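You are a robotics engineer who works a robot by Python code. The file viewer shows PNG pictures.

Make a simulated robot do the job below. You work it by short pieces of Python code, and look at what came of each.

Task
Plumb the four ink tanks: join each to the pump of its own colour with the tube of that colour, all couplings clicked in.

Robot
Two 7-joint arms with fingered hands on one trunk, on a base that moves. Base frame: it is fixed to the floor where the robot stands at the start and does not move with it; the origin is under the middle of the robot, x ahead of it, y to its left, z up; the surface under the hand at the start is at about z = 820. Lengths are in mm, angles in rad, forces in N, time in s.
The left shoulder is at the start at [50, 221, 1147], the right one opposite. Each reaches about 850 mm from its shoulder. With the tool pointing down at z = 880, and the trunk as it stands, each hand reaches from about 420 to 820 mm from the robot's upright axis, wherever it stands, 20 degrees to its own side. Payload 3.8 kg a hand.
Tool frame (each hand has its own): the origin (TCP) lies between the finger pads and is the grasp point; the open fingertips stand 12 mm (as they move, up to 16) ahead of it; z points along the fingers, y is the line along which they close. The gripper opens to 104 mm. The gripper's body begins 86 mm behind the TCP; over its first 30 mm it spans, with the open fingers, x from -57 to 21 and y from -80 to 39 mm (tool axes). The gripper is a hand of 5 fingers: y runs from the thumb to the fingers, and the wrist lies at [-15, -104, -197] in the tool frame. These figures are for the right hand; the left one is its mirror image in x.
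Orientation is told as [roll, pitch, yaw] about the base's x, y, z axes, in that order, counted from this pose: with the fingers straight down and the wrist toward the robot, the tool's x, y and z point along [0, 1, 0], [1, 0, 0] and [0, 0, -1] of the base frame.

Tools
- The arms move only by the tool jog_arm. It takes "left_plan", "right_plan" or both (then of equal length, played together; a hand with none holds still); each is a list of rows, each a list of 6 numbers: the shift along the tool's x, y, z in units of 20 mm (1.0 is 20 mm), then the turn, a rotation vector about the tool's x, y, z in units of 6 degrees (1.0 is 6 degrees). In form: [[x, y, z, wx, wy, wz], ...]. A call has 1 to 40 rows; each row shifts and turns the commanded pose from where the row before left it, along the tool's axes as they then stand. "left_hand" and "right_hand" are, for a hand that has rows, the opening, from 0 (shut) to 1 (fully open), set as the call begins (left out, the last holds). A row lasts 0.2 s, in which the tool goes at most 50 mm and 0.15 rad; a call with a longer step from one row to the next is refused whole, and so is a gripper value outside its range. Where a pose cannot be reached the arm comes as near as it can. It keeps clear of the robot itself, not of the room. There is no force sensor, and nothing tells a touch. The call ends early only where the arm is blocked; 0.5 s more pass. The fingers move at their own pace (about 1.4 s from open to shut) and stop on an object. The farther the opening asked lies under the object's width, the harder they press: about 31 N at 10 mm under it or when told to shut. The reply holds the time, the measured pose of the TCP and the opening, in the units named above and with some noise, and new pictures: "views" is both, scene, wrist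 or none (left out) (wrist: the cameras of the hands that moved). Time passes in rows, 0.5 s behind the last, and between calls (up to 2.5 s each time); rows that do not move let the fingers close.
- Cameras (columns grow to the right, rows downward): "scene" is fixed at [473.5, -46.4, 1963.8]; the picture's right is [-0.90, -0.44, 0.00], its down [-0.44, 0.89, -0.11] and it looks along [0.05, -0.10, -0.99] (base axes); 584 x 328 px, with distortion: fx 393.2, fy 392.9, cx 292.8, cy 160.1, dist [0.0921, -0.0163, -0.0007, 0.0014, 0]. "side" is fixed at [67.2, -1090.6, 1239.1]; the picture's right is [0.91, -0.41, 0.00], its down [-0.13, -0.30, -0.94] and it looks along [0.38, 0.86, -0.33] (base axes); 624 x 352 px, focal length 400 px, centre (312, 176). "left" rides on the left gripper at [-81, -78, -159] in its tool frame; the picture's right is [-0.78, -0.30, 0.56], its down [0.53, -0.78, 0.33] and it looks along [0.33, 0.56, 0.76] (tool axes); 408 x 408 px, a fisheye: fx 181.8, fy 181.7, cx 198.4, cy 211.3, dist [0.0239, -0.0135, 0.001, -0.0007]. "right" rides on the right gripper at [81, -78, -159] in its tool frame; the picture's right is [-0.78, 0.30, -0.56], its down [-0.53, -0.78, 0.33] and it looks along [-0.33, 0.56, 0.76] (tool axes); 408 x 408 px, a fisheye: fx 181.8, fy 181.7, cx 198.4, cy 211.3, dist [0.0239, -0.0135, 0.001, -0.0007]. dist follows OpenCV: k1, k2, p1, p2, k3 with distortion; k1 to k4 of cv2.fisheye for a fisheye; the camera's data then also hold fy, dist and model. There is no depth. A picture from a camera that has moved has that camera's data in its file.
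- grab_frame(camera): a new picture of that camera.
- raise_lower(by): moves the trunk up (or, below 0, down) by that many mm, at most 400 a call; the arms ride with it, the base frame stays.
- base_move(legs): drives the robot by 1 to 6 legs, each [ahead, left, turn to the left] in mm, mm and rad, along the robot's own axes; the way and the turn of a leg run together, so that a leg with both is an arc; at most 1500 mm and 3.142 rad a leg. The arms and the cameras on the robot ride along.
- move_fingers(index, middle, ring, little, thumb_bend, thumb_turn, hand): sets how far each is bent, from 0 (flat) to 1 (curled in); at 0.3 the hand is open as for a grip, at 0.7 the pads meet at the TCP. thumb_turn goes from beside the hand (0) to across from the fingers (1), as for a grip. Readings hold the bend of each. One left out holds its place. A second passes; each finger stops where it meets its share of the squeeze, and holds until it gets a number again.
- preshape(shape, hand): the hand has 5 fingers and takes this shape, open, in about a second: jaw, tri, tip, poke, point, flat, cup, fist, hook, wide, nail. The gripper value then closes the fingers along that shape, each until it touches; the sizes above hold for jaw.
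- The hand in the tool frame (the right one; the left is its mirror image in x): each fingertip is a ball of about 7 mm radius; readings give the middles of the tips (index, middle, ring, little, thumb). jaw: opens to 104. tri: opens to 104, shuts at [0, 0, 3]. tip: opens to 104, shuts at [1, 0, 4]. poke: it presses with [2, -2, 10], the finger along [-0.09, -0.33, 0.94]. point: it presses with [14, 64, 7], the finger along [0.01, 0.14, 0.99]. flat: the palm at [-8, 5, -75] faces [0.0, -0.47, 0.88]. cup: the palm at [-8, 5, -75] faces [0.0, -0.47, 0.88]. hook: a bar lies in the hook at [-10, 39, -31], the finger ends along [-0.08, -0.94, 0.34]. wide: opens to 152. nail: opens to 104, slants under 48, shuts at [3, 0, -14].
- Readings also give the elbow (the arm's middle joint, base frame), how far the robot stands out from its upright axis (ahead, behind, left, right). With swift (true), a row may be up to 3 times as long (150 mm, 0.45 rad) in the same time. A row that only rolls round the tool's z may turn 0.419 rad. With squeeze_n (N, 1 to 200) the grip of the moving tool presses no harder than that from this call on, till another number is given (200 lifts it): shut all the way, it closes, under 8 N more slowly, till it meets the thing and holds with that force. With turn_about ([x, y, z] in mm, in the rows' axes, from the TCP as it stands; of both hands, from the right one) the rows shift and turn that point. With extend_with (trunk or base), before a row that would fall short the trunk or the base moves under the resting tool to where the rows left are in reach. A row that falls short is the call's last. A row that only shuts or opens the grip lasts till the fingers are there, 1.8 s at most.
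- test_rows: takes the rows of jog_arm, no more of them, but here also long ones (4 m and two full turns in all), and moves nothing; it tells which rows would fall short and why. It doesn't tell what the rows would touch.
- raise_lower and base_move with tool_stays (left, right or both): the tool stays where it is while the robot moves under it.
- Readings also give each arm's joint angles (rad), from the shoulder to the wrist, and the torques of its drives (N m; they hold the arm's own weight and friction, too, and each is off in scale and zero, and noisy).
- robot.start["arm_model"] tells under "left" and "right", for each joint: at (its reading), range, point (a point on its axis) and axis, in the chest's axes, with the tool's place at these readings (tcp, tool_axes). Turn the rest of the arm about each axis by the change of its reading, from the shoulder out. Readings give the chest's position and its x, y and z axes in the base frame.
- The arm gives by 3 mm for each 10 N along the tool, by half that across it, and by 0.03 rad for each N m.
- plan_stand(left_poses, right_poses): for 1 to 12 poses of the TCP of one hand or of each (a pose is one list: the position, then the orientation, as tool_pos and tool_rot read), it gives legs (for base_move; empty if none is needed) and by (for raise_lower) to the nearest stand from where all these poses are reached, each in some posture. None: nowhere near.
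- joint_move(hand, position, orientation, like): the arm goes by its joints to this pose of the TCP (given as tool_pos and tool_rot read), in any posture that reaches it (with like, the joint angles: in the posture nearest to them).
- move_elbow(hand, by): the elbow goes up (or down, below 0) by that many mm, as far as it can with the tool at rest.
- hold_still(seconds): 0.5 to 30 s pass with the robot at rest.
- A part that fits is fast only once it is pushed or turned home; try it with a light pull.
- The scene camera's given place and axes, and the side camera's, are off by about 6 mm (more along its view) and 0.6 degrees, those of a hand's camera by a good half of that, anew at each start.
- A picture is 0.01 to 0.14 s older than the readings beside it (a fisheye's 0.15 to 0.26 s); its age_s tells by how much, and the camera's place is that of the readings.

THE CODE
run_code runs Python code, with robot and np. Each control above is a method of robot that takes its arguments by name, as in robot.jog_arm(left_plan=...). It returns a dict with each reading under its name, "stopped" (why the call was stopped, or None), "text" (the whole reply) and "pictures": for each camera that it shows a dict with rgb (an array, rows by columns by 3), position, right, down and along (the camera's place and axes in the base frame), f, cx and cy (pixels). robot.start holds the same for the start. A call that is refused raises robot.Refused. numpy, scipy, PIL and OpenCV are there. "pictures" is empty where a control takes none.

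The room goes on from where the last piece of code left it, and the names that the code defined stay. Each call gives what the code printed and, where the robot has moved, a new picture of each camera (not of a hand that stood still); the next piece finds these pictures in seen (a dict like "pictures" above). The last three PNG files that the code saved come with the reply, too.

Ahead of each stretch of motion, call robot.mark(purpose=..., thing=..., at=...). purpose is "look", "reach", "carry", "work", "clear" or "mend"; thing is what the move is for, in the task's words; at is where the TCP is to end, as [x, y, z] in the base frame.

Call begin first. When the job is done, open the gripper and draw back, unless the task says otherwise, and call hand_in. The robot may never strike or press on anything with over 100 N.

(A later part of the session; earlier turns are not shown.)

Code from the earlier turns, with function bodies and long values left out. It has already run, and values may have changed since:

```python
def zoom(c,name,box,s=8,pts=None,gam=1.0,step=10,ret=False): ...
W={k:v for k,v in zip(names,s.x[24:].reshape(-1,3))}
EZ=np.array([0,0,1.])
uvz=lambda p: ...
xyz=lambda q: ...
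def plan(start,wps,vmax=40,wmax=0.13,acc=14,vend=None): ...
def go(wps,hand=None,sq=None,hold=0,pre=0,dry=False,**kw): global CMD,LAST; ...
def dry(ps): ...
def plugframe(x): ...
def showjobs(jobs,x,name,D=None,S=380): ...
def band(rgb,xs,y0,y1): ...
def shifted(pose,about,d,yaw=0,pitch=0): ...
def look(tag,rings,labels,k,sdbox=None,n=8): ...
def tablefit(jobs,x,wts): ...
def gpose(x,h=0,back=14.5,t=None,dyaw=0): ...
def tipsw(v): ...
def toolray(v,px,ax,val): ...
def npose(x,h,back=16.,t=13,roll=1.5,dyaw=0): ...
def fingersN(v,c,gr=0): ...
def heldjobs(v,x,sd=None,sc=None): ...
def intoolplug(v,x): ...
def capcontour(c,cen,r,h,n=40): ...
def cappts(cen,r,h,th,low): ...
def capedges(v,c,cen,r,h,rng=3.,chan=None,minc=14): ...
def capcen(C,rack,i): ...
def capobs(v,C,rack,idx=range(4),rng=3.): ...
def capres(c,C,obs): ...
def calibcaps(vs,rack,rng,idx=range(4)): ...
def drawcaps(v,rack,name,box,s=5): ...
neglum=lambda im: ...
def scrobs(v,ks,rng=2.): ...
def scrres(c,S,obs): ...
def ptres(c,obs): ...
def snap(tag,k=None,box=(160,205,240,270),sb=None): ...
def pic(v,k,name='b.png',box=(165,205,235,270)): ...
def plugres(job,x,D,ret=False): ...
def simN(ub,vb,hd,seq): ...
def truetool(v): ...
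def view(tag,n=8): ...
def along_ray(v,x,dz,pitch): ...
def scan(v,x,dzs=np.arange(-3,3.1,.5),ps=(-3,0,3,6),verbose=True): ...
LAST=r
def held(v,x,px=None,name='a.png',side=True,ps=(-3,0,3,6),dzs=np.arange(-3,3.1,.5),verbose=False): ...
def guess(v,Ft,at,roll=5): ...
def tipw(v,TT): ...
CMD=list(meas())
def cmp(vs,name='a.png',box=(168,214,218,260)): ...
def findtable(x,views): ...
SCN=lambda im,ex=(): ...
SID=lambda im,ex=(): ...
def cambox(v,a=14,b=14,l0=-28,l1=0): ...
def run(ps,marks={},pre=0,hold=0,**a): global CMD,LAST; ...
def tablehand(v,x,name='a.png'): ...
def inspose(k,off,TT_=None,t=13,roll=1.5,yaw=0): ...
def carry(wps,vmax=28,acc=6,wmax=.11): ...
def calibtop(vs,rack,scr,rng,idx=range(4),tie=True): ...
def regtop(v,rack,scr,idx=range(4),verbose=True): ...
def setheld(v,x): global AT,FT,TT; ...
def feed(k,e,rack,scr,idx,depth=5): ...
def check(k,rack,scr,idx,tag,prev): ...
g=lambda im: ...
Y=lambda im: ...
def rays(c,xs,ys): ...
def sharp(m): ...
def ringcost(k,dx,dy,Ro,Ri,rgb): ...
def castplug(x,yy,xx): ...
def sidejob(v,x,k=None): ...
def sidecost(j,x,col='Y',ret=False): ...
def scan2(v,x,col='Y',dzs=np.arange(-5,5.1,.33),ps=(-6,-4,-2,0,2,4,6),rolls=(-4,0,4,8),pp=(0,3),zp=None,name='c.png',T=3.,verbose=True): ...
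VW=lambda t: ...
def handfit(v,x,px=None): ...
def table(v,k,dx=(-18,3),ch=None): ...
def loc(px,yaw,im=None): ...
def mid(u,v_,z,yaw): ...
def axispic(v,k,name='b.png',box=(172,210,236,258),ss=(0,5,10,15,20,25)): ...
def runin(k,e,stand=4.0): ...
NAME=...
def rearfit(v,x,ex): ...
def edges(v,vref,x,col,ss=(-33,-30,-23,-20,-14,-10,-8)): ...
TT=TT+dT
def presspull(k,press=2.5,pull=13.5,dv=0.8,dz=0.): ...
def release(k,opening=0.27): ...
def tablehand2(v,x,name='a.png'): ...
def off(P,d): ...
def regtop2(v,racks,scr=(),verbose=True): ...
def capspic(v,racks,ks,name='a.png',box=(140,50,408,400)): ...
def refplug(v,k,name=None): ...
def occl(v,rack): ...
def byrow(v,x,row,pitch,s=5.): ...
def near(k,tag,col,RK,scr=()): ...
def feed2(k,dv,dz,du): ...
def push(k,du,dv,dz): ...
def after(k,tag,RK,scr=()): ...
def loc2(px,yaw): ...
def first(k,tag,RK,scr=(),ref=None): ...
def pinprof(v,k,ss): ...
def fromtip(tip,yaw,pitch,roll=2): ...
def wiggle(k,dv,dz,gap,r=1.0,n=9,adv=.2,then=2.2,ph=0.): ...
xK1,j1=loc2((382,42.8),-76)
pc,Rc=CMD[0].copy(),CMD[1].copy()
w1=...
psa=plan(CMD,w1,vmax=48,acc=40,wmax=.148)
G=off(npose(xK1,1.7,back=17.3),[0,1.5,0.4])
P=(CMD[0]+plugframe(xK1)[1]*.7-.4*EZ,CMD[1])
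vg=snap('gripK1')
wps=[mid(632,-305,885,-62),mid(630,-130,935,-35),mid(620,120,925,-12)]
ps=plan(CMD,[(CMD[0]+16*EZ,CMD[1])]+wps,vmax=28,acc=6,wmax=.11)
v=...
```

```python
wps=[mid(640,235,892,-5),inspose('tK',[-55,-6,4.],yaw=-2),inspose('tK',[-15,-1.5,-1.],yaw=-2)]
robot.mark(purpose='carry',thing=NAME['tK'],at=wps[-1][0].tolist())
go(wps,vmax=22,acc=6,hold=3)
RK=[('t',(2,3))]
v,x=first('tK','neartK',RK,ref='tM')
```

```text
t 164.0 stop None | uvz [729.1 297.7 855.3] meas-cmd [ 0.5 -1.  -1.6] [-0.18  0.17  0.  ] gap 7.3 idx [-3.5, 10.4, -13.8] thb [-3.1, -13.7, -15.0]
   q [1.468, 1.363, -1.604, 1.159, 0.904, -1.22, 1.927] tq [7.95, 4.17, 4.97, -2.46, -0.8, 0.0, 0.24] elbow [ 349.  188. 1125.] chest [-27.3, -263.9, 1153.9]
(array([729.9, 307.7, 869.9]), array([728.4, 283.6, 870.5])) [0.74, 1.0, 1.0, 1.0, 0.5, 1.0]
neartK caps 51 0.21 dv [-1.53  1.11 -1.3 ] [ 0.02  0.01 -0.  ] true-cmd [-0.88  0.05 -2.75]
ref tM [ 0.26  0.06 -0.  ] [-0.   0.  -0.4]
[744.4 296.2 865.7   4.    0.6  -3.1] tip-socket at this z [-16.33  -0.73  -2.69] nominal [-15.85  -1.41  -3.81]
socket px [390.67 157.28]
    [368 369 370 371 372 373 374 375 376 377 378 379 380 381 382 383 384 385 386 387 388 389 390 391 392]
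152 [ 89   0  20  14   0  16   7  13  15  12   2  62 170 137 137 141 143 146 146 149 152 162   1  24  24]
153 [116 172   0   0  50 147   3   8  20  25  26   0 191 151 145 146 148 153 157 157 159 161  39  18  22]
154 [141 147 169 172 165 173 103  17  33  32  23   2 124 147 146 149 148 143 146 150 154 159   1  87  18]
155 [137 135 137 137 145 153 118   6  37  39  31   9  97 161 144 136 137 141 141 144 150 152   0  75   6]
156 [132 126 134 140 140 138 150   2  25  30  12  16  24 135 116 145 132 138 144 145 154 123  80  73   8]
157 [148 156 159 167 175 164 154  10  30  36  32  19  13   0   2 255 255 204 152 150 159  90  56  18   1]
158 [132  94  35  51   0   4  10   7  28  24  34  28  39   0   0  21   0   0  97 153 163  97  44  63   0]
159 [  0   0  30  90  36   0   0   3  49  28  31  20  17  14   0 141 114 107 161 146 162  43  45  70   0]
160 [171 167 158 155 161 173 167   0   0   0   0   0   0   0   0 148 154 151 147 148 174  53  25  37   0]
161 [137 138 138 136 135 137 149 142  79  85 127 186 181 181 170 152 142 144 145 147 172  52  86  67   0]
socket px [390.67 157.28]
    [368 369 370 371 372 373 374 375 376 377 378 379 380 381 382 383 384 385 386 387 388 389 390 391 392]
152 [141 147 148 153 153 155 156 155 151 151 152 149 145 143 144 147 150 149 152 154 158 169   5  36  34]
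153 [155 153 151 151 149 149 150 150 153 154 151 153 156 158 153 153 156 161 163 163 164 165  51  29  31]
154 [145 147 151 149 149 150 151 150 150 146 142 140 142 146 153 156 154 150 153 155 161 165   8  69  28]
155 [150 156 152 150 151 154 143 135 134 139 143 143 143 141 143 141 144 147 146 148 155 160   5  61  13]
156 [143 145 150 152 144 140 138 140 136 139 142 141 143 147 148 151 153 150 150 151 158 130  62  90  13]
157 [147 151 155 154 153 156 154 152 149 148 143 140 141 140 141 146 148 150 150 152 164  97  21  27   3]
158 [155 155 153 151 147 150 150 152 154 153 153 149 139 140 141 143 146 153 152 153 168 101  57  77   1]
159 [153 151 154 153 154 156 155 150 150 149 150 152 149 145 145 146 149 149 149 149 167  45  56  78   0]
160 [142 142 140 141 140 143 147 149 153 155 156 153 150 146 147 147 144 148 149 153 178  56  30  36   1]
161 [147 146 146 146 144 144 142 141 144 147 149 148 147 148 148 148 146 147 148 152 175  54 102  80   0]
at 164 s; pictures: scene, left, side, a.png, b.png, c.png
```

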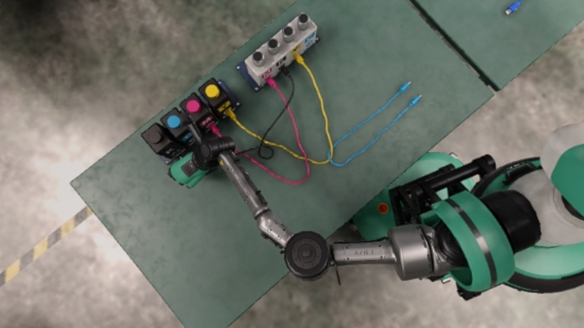

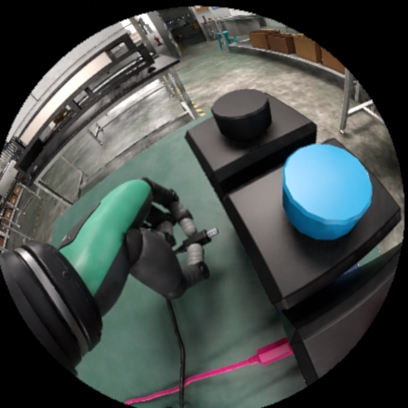

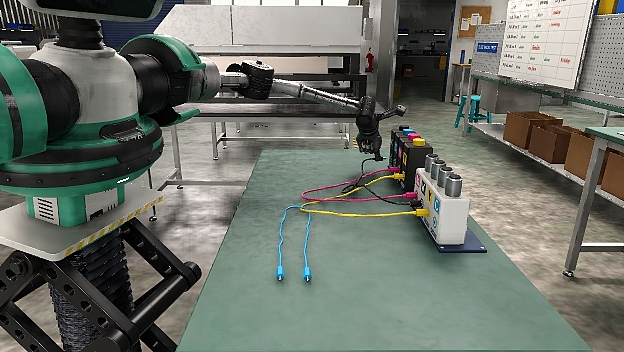

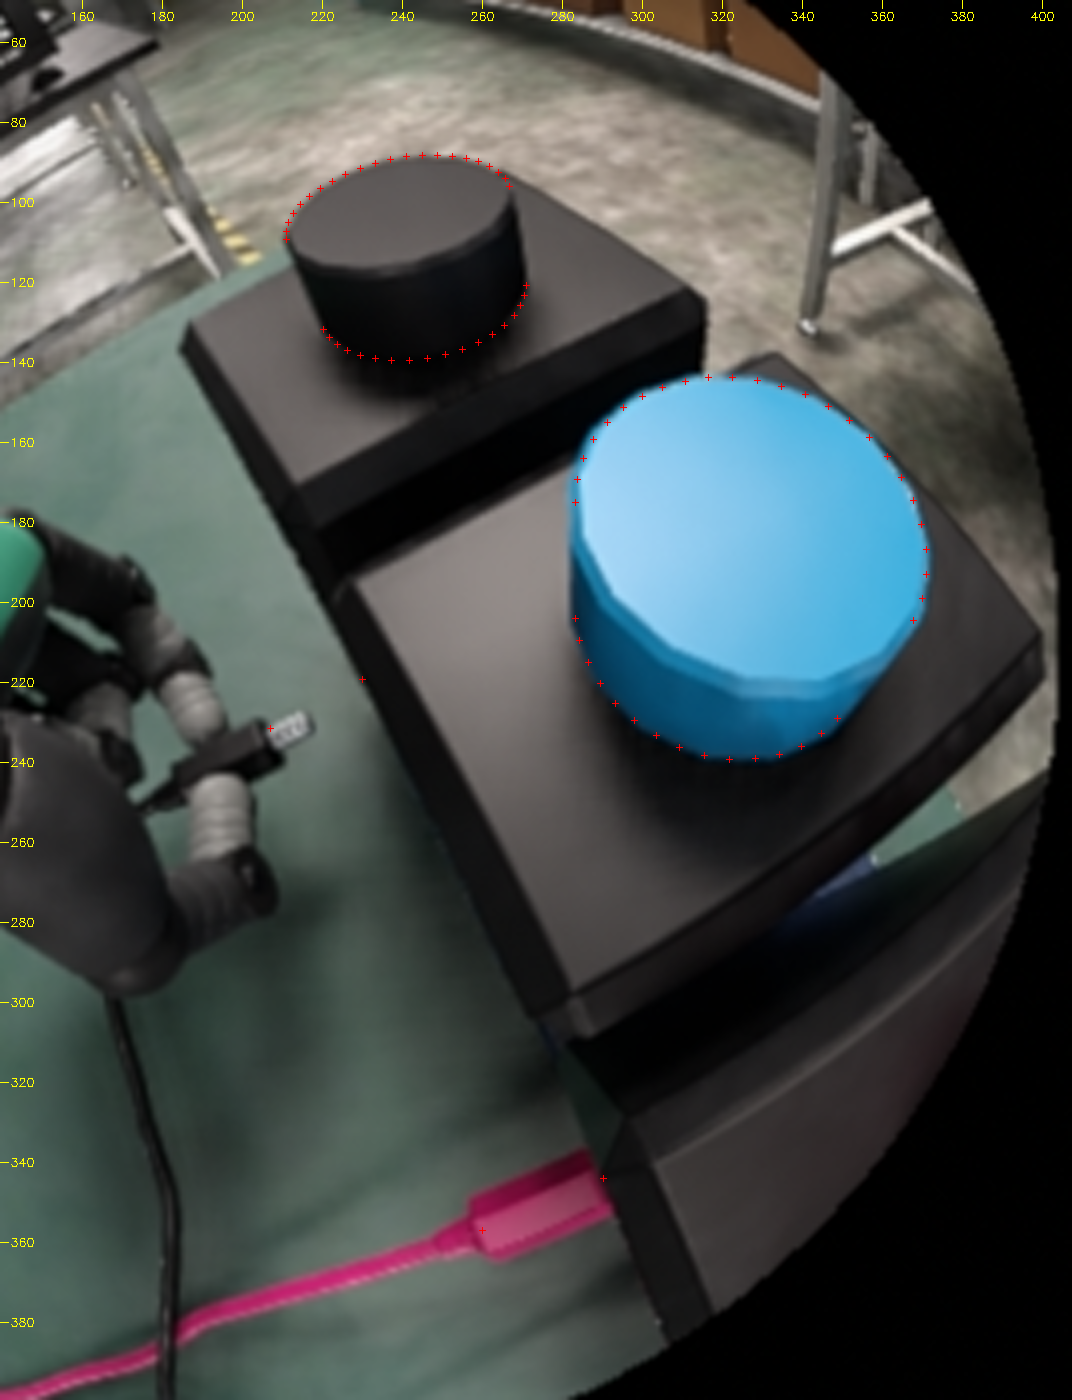

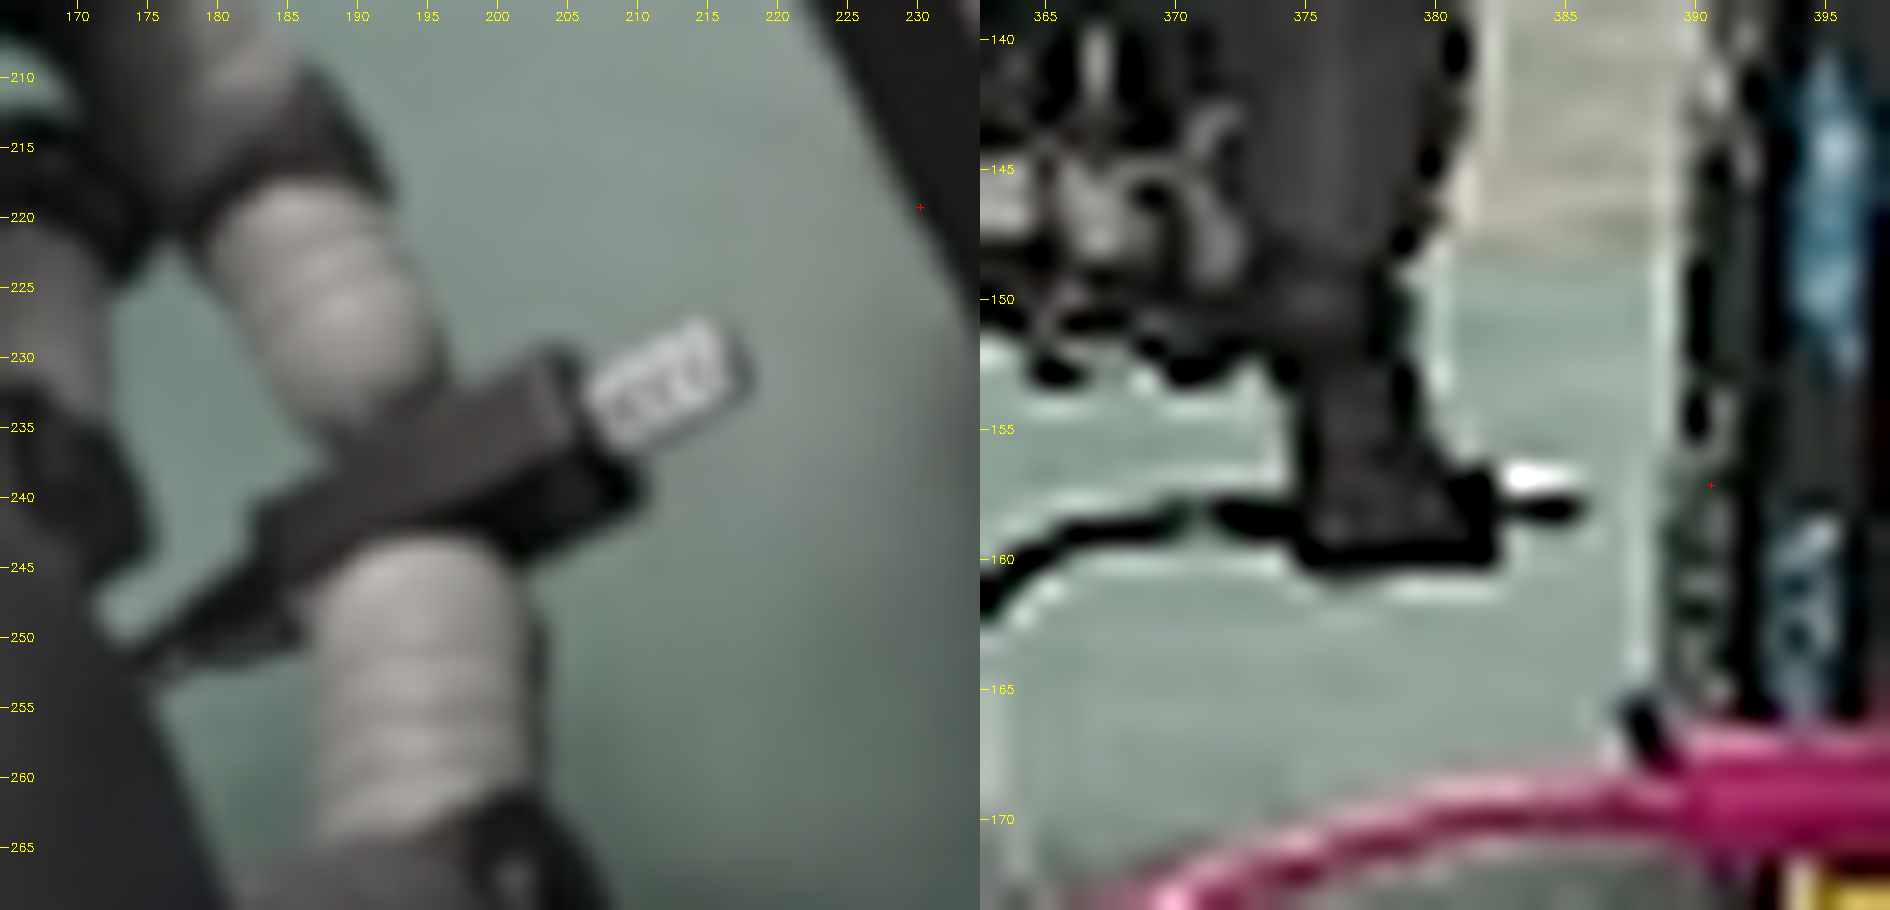

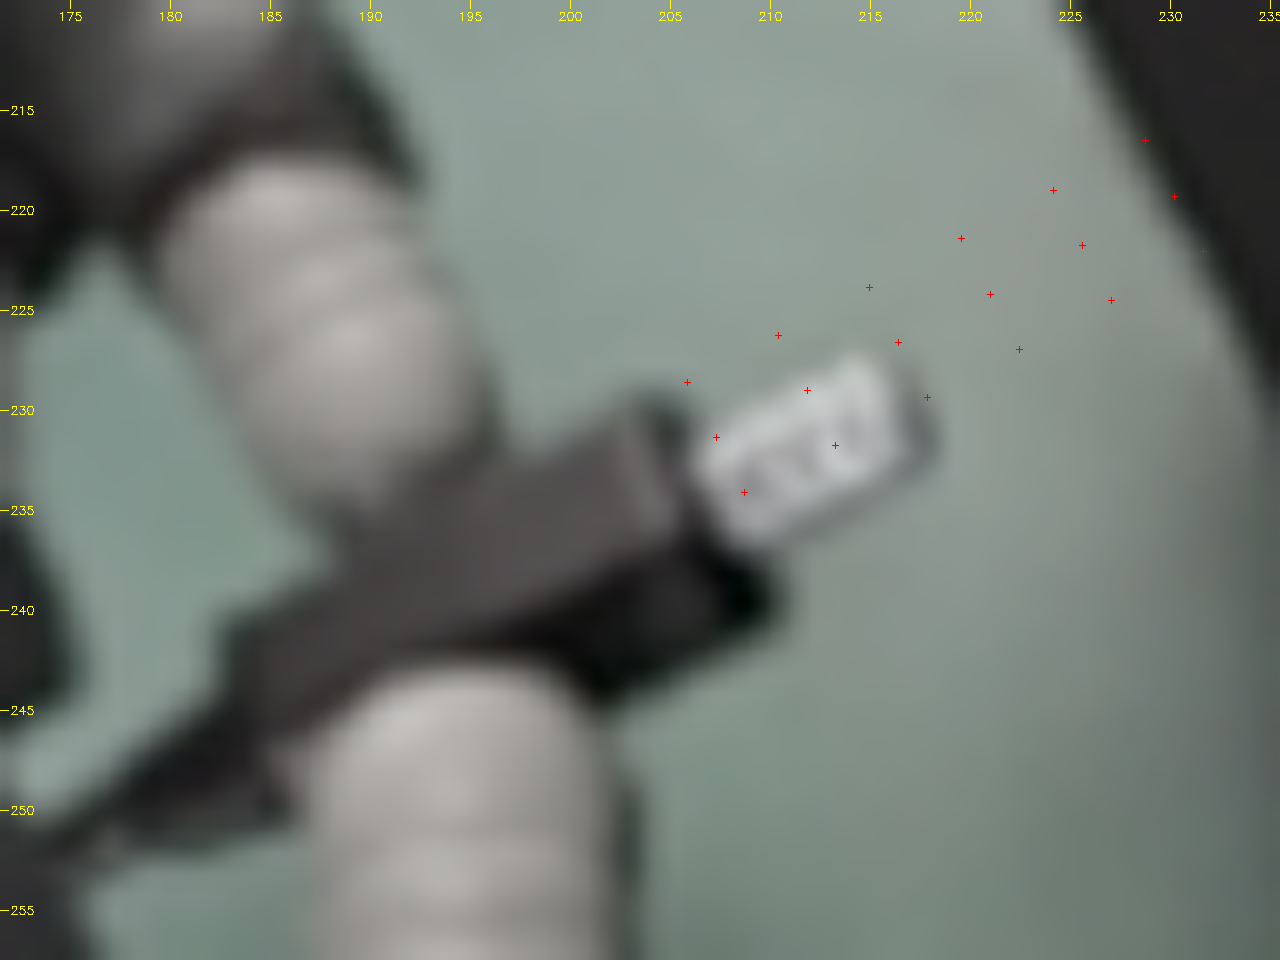

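```python
xh=fromtip(uvz(W['tK'])+[-16.3,-2.57,-.6],2.,3.); setheld(v,xh); w=v; xw=xh.copy(); e=uvz(W['tK'])-tipw(v,TT)
runin('tK',e,3.5)
v=near('tK','near2tK','K',RK)
```

```text
TT [-29.19  -2.49  -7.43] AT [-0.982  0.071  0.172]
t 165.6 stop None | uvz [741.6 301.2 854.6] meas-cmd [ 0.3 -0.1 -2.9] [-0.18  0.17  0.  ] gap 7.4 idx [-3.5, 10.4, -13.8] thb [-3.1, -13.7, -15.0]
   q [1.468, 1.309, -1.593, 1.063, 0.915, -1.204, 1.887] tq [9.35, 3.89, 5.14, -2.55, -0.81, 0.08, 0.22] elbow [ 361.  180. 1122.] chest [-27.4, -263.8, 1153.9]
(array([742.4, 311.8, 869.7]), array([740.9, 287.7, 870.2])) [0.74, 1.0, 1.0, 1.0, 0.5, 1.0]
near2tK caps 43 0.23 dv [-0.82  0.58 -0.65] [ 0.02 -0.   -0.01] true-cmd [-0.44  1.09 -2.96]
tip-socket [-3.07  1.04 -0.2 ]
rows: tip 157.25 pin 157.33 rear 157.84 cone 157.94
edge shifts [-0.36 -0.13 -0.05 -0.16 -0.09  0.08 -0.04] [-0.16 -0.37] [-0.22 -0.06 -0.01  4.9   4.68]
socket px [390.67 157.28]
    [371 372 373 374 375 376 377 378 379 380 381 382 383 384 385 386 387 388 389 390 391 392]
152 [  6   0  67   0   3  17  17  13  13  11  10  16   0 185 146 147 150 151 163   3  32  29]
153 [151 180 185  79 131 161 184  20  30  33  35  23   0 171 160 156 158 157 163  29  24  28]
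154 [146 143 145 158 151 155 177   0  31  30  23  37   0  93 162 148 140 141 159   2  68  20]
155 [140 144 147 138 127 133 161   1  25  34  34  29   1  45 183 159 132 133 143   0  61   9]
156 [141 140 131 134 136 143 164 132  20  40  57  35  16  18  76  66 148 131 105  52  62  11]
157 [164 173 181 166 195 101 103  76   5  30  32  32  14  24   0   3 255 255  88  31  15   4]
158 [ 46  12   0   0   0   0   0   0   9  52  32  45  48  41   4   0   1   0   0  41  50   1]
159 [ 83  82 127 159 156 166  40  58   0  38  18  15   4   5   1   0 172 162  56  38  61   0]
160 [156 151 146 143 146 157 169 195  35   0   0   0  52  48  42  78 164 172  52  13  35   0]
161 [138 136 135 133 132 137 143 151 170 152 186 181 175 173 173 158 153 171  51  71  57   0]
at 166 s; pictures: scene, left, side, b.png, a.png
```

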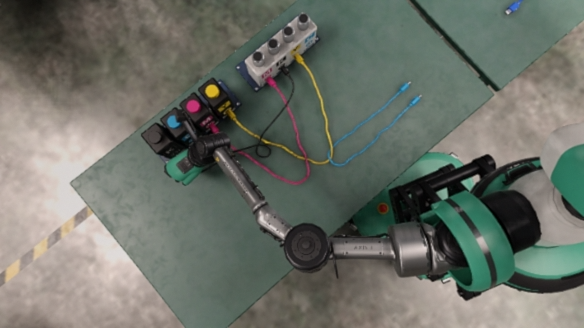

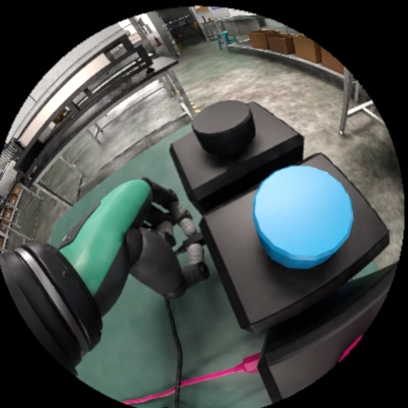

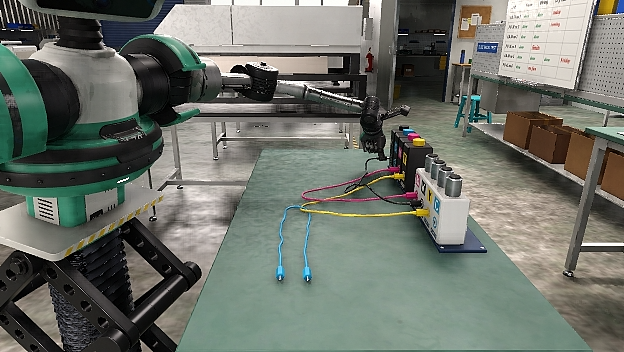

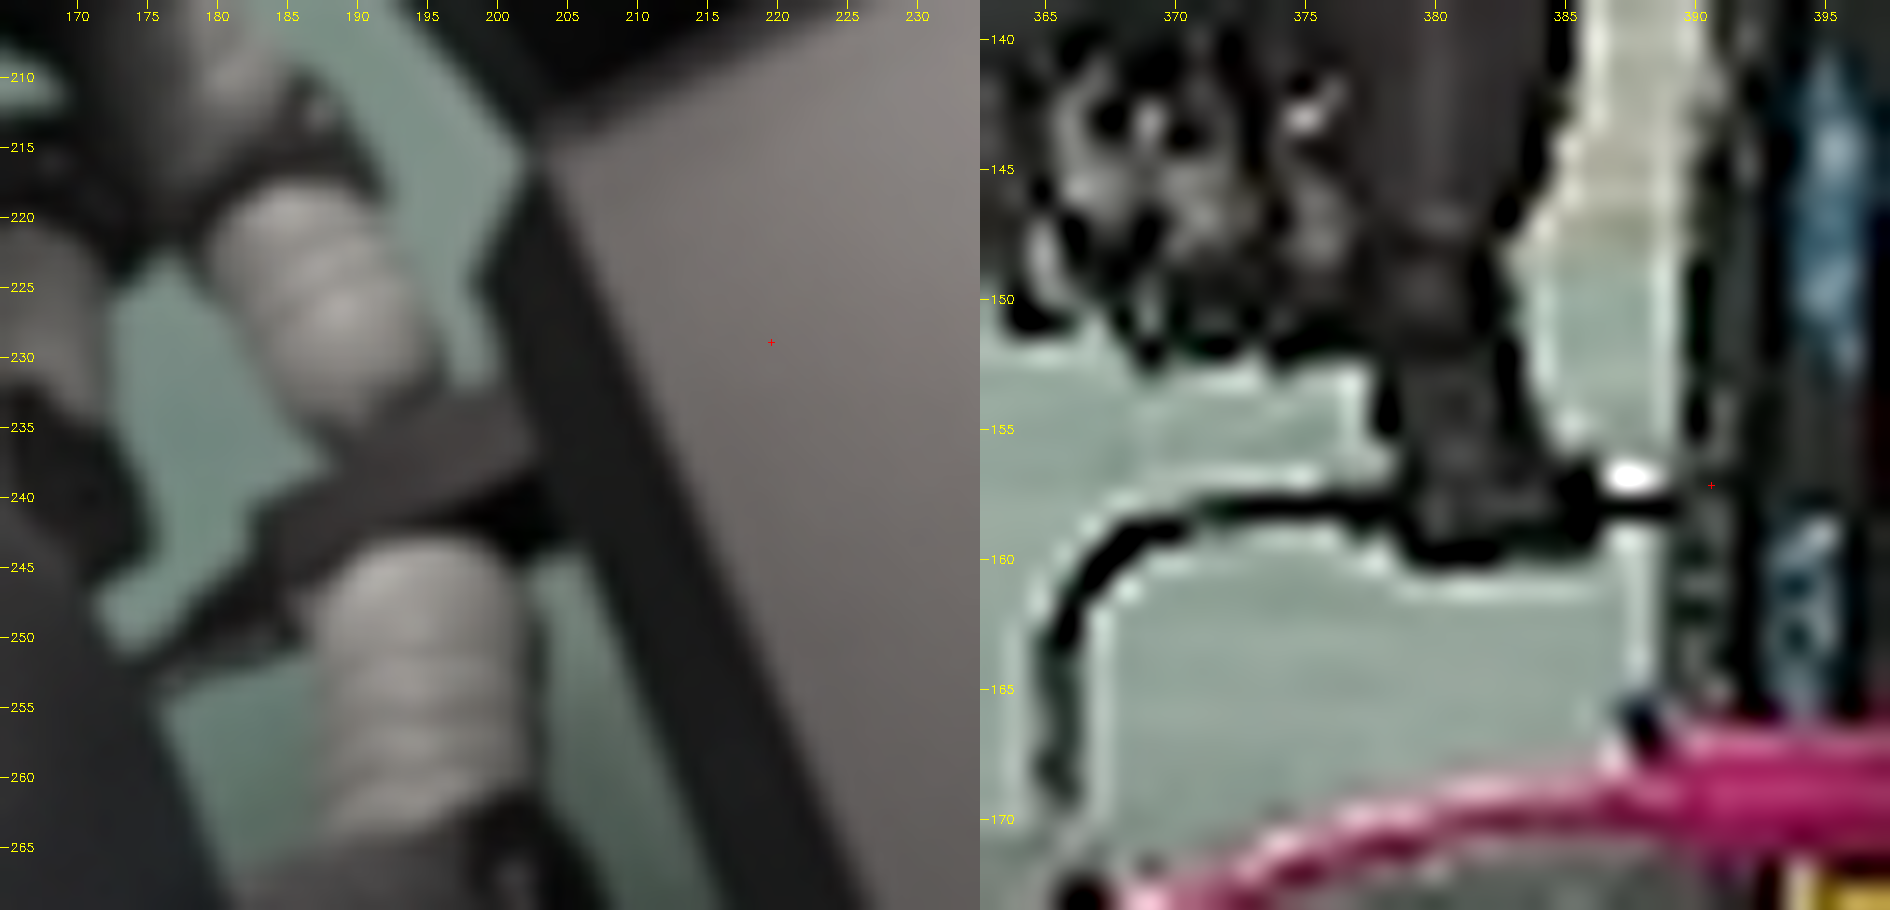

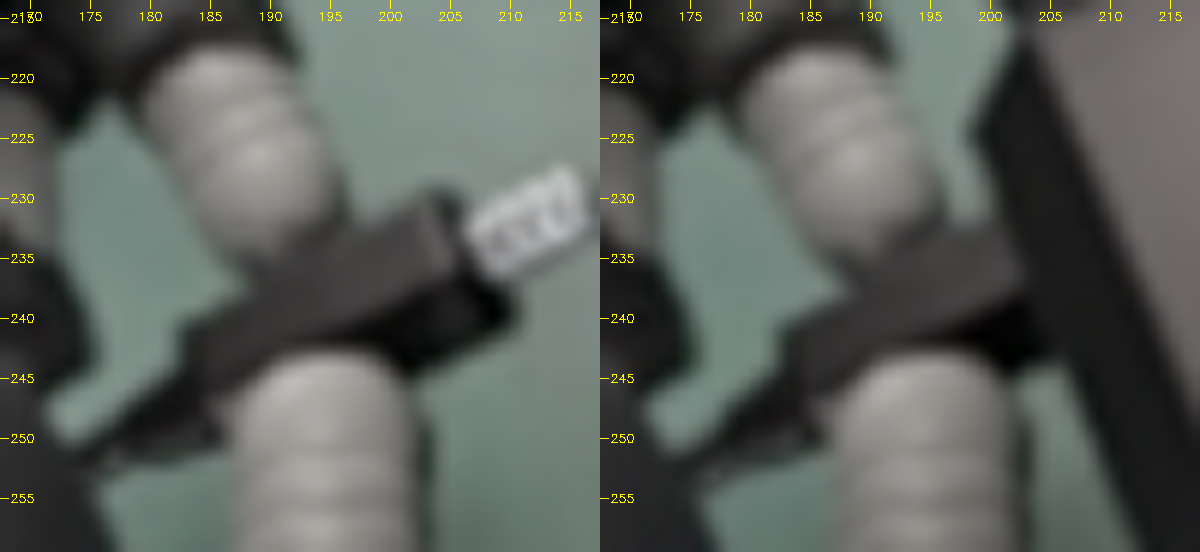

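```python
v=snap('near2tKb'); regtop2(v,RK); print((tipw(v,TT)-uvz(W['tK'])).round(2)); refplug(v,'tM','b.png'); capspic(v,RK,['tK','tM'])
for q in (VW('neartK'),v):
    regtop2(q,[('t',(2,))]); regtop2(q,RK)
```

```text
(array([742.4, 311.8, 869.7]), array([740.9, 287.7, 870.2])) [0.74, 1.0, 1.0, 1.0, 0.5, 1.0]
near2tKb caps 43 0.2 dv [-0.86  0.59 -0.63] [ 0.02  0.   -0.01] true-cmd [-0.48  1.1  -2.95]
[-3.11  1.05 -0.18]
ref tM [ 0.03  0.4  -0.  ] [ 0.  -0.  -2.4]
neartK caps 32 0.21 dv [-1.44  1.11 -1.44] [0.   0.01 0.  ] true-cmd [-0.79 -0.01 -2.92]
neartK caps 51 0.21 dv [-1.53  1.1  -1.3 ] [ 0.02  0.01 -0.  ] true-cmd [-0.88  0.05 -2.75]
near2tKb caps 32 0.38 dv [-0.45  0.39 -1.36] [-0. -0. -0.] true-cmd [-0.09  0.83 -3.71]
near2tKb caps 43 0.2 dv [-0.86  0.59 -0.63] [ 0.02  0.   -0.01] true-cmd [-0.48  1.1  -2.95]
at 166 s; pictures: b.png, a.png
```

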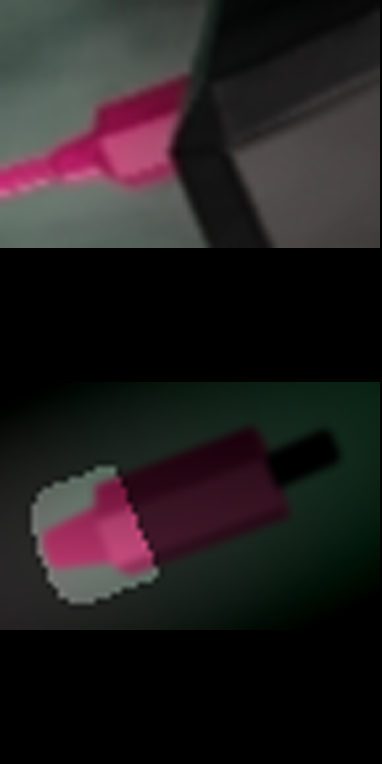

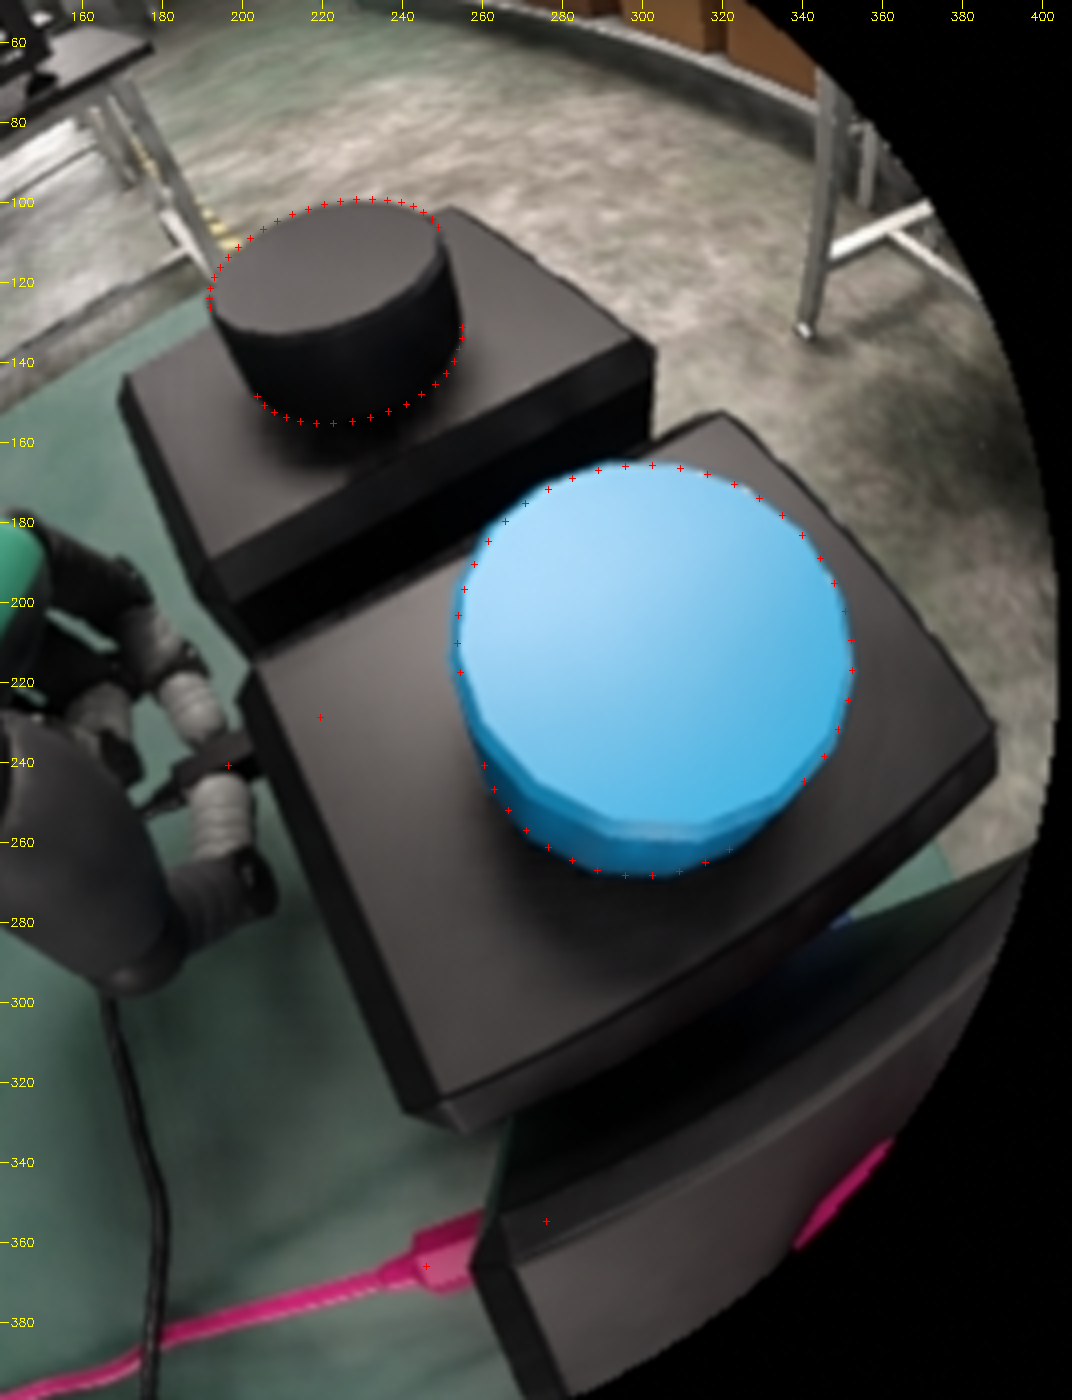

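```python
wiggle('tK',-.85,.4,2.8,n=8,then=2.6)
v=near('tK','fedtK','K',RK)
```

```text
t 168.4 stop None | uvz [748.2 301.3 856.7] meas-cmd [-0.2  0.8 -1.2] [-0.18  0.17  0.11] gap 7.2 idx [-3.6, 10.2, -12.3] thb [-3.1, -13.7, -15.0]
   q [1.468, 1.279, -1.587, 1.019, 0.916, -1.199, 1.871] tq [10.96, 2.74, 5.58, -2.39, -0.91, 0.68, 0.35] elbow [ 369.  173. 1119.] chest [-29.5, -264.4, 1153.1]
(array([749.4, 310.6, 869.9]), array([747.5, 286.7, 871.8])) [0.74, 1.0, 1.0, 1.0, 0.5, 1.0]
fedtK caps 37 0.23 dv [-2.48  0.21 -1.07] [0.01 0.01 0.  ] true-cmd [-2.59  0.53 -2.15]
tip-socket [ 1.8  -0.34  1.  ]
rows: tip 157.03 pin 157.11 rear 157.61 cone 157.72
edge shifts [ -1.16  -1.07  -1.09  -0.89   1.2    1.08 -10.4 ] [-0.85 -1.19] [-1.02 -0.75  1.23  0.39  0.07]
socket px [390.67 157.28]
    [371 372 373 374 375 376 377 378 379 380 381 382 383 384 385 386 387 388 389 390 391 392]
152 [  0   9   0 106  59   0  16   8  89   2   9   8  21  20   0 181 149 150 164   0  20  24]
153 [115 152 178 173 154 121 159 189 150   7  33  37  33  26   0 202 160 156 160  24  18  20]
154 [150 149 146 146 149 150 143 143 112   2  31  35  35  31   0 139 166 155 157   2  48  17]
155 [145 147 142 138 130 127 131 137 168   0  24  31  32  25   9 118 131 176 160   0  44   9]
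156 [145 141 128 134 136 134 135 144 159 100  20  40  41  34  15   1   0 104 159  21  66   7]
157 [154 156 166 172 182 155 181 112  89   0  15  27  31  25  32  38   0   0   0   0  20   3]
158 [176 153  93   0   0   0   0  17   9   0  32  56  41  51  29  32   0   1  77  66  46   1]
159 [  0   0  24  85 124 158 165  30  42  57   0  27   8   3   0   0   0  48  71  32  54   0]
160 [121 174 161 157 152 150 154 165 173 159  30   0   0  44 136 128 158 197  59  24  34   0]
161 [152 138 136 136 133 133 136 136 144 154 168 150 179 168 158 157 155 172  52  69  52   0]
at 168 s; pictures: scene, left, side, b.png, a.png
```

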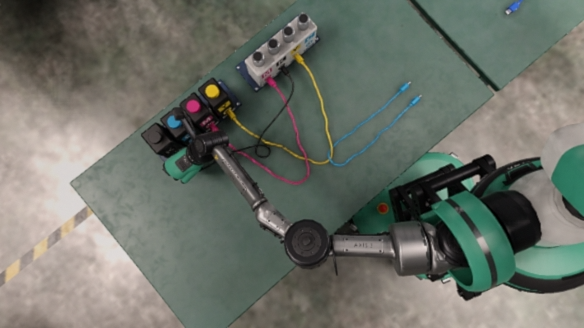

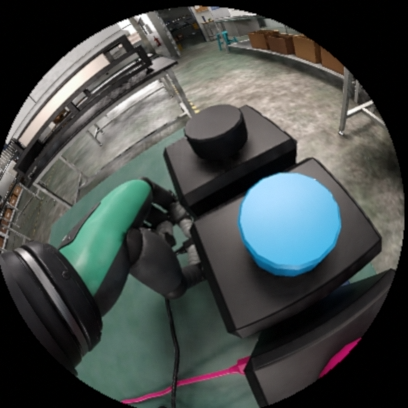

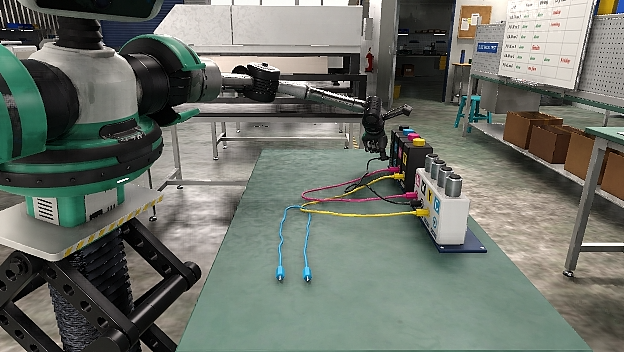

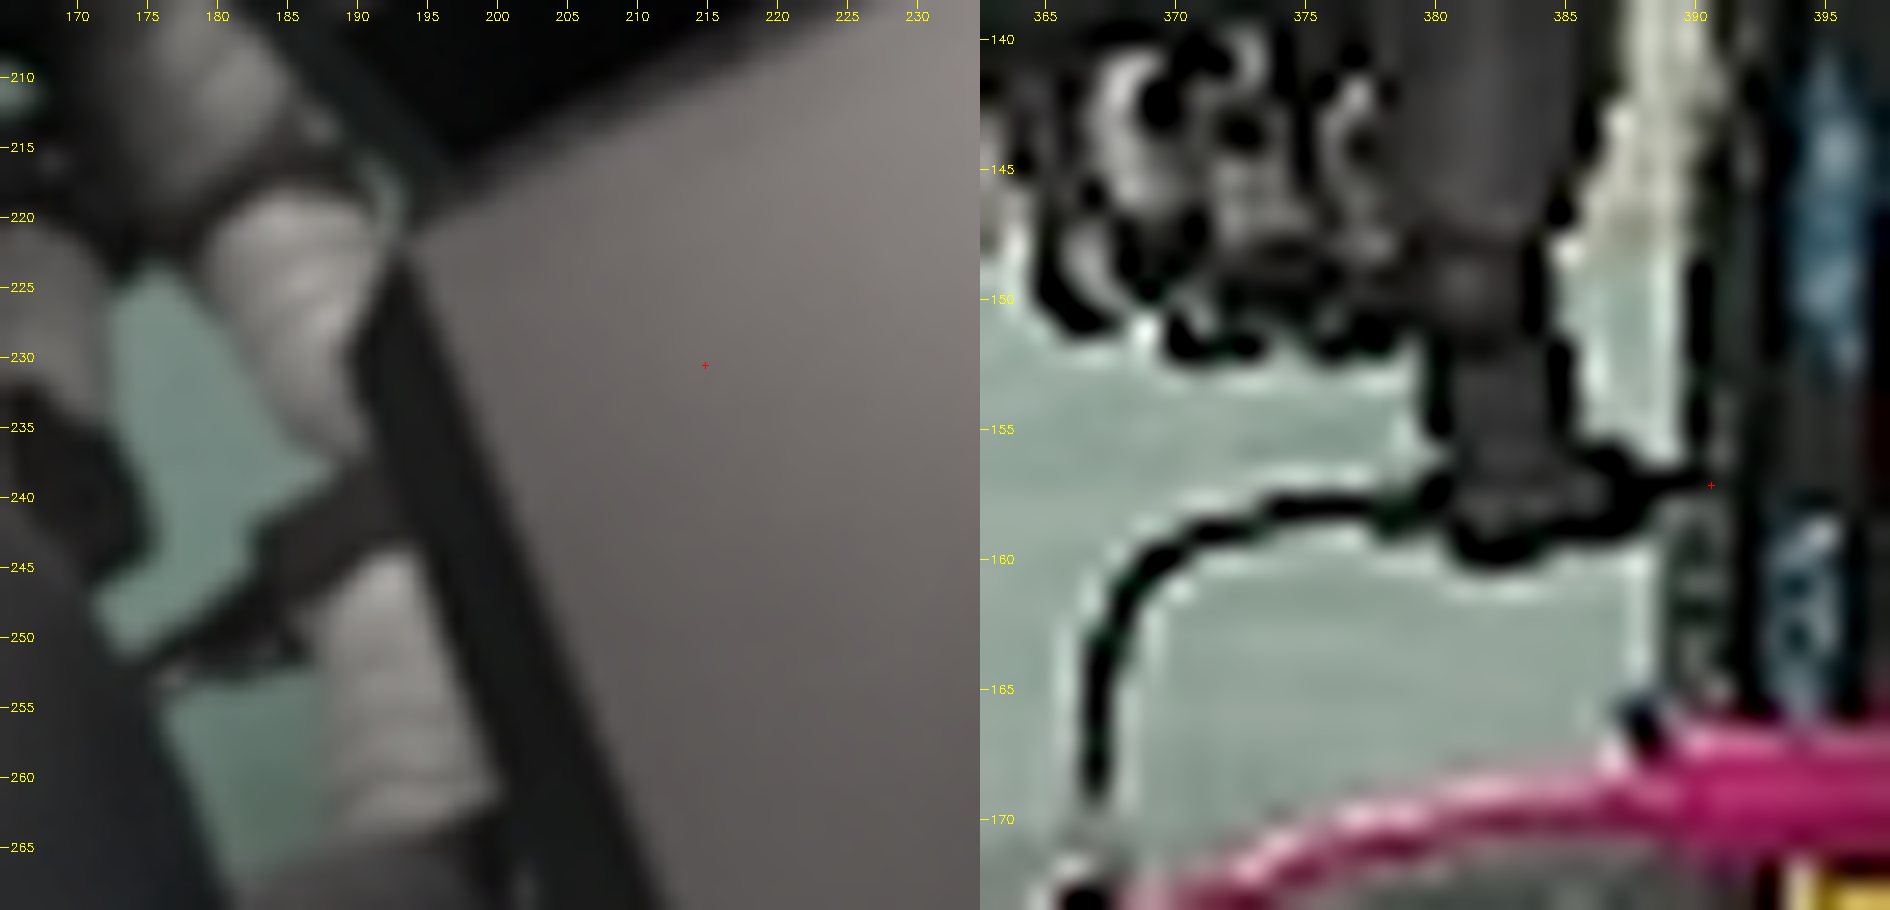

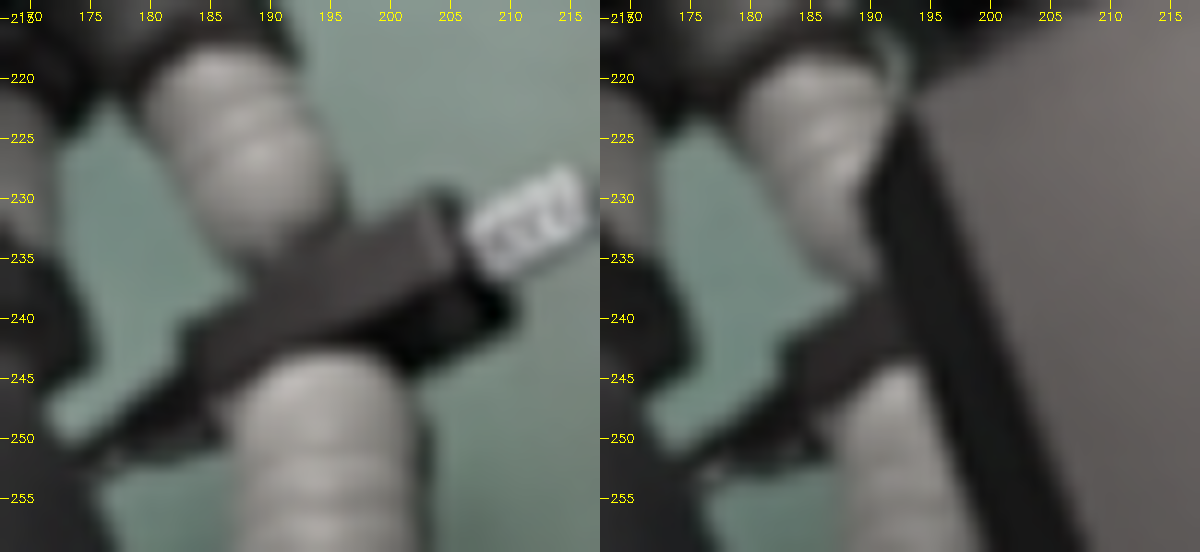

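```python
import inspect
push('tK',8,-.3,.6)
v=after('tK','tKp1',RK)
```

```text
t 169.8 stop None | uvz [751.7 303.1 858.2] meas-cmd [-4.6  2.9 -0.3] [-0.06  0.23  0.23] gap 6.0 idx [-3.7, 9.0, -13.2] thb [-1.3, -13.7, -14.3]
   q [1.468, 1.255, -1.581, 0.976, 0.922, -1.194, 1.854] tq [12.96, 0.54, 6.42, -1.68, -1.28, 1.9, 0.56] elbow [ 372.  172. 1118.] chest [-30.4, -263.4, 1153.8]
(array([752.6, 311.8, 871.8]), array([749.3, 289.2, 871.7])) [0.74, 1.0, 1.0, 1.0, 0.5, 1.0]
tKp1 caps 36 0.24 dv [-1.01 -0.5  -1.1 ] [ 0.  0. -0.] true-cmd [-5.74  2.53 -1.78]
tip-socket (no slip) [6.66 1.38 1.94] flush rear col 382.71
socket px [390.67 157.28]
    [371 372 373 374 375 376 377 378 379 380 381 382 383 384 385 386 387 388 389 390 391 392]
152 [135   0  50  90 136 151   0  59 106 115   8  17  24  20   6  81 180 149 166   0  17  19]
153 [166 177 173 168 167 170 179 172 170 205   2  26  31  24  15  16 188 155 160  16  17  17]
154 [148 145 147 146 139 138 149 140 140 176   2  27  36  31  18  15 194 167 160   1  47  16]
155 [153 149 150 142 129 128 141 142 144 169  67  17  27  27  31  24 115 126 174   0  41   6]
156 [155 143 142 148 152 155 159 175 180 174  68  22  33  33  28  33   0   0  56  28  58   6]
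157 [175 190 181 128  83  22  33   0   0   0   0  27  31  30  32  45  14   0  40  55  14   1]
158 [100   0   0   0  34  28  95  46   0  13   0  42  42  33  19  22  12   0   4  37  46   0]
159 [  0 135 161 188 178 176 168 178 157 171  47   0   0   0   0   0   0   1   9  43  65   0]
160 [185 152 144 144 148 147 148 151 153 160 143 126  84 130 163 161 160 212  70  27  49   0]
161 [145 136 137 137 139 140 142 144 145 146 151 157 160 158 153 155 156 176  54  69  53   0]
at 170 s; pictures: scene, left, side, b.png
```

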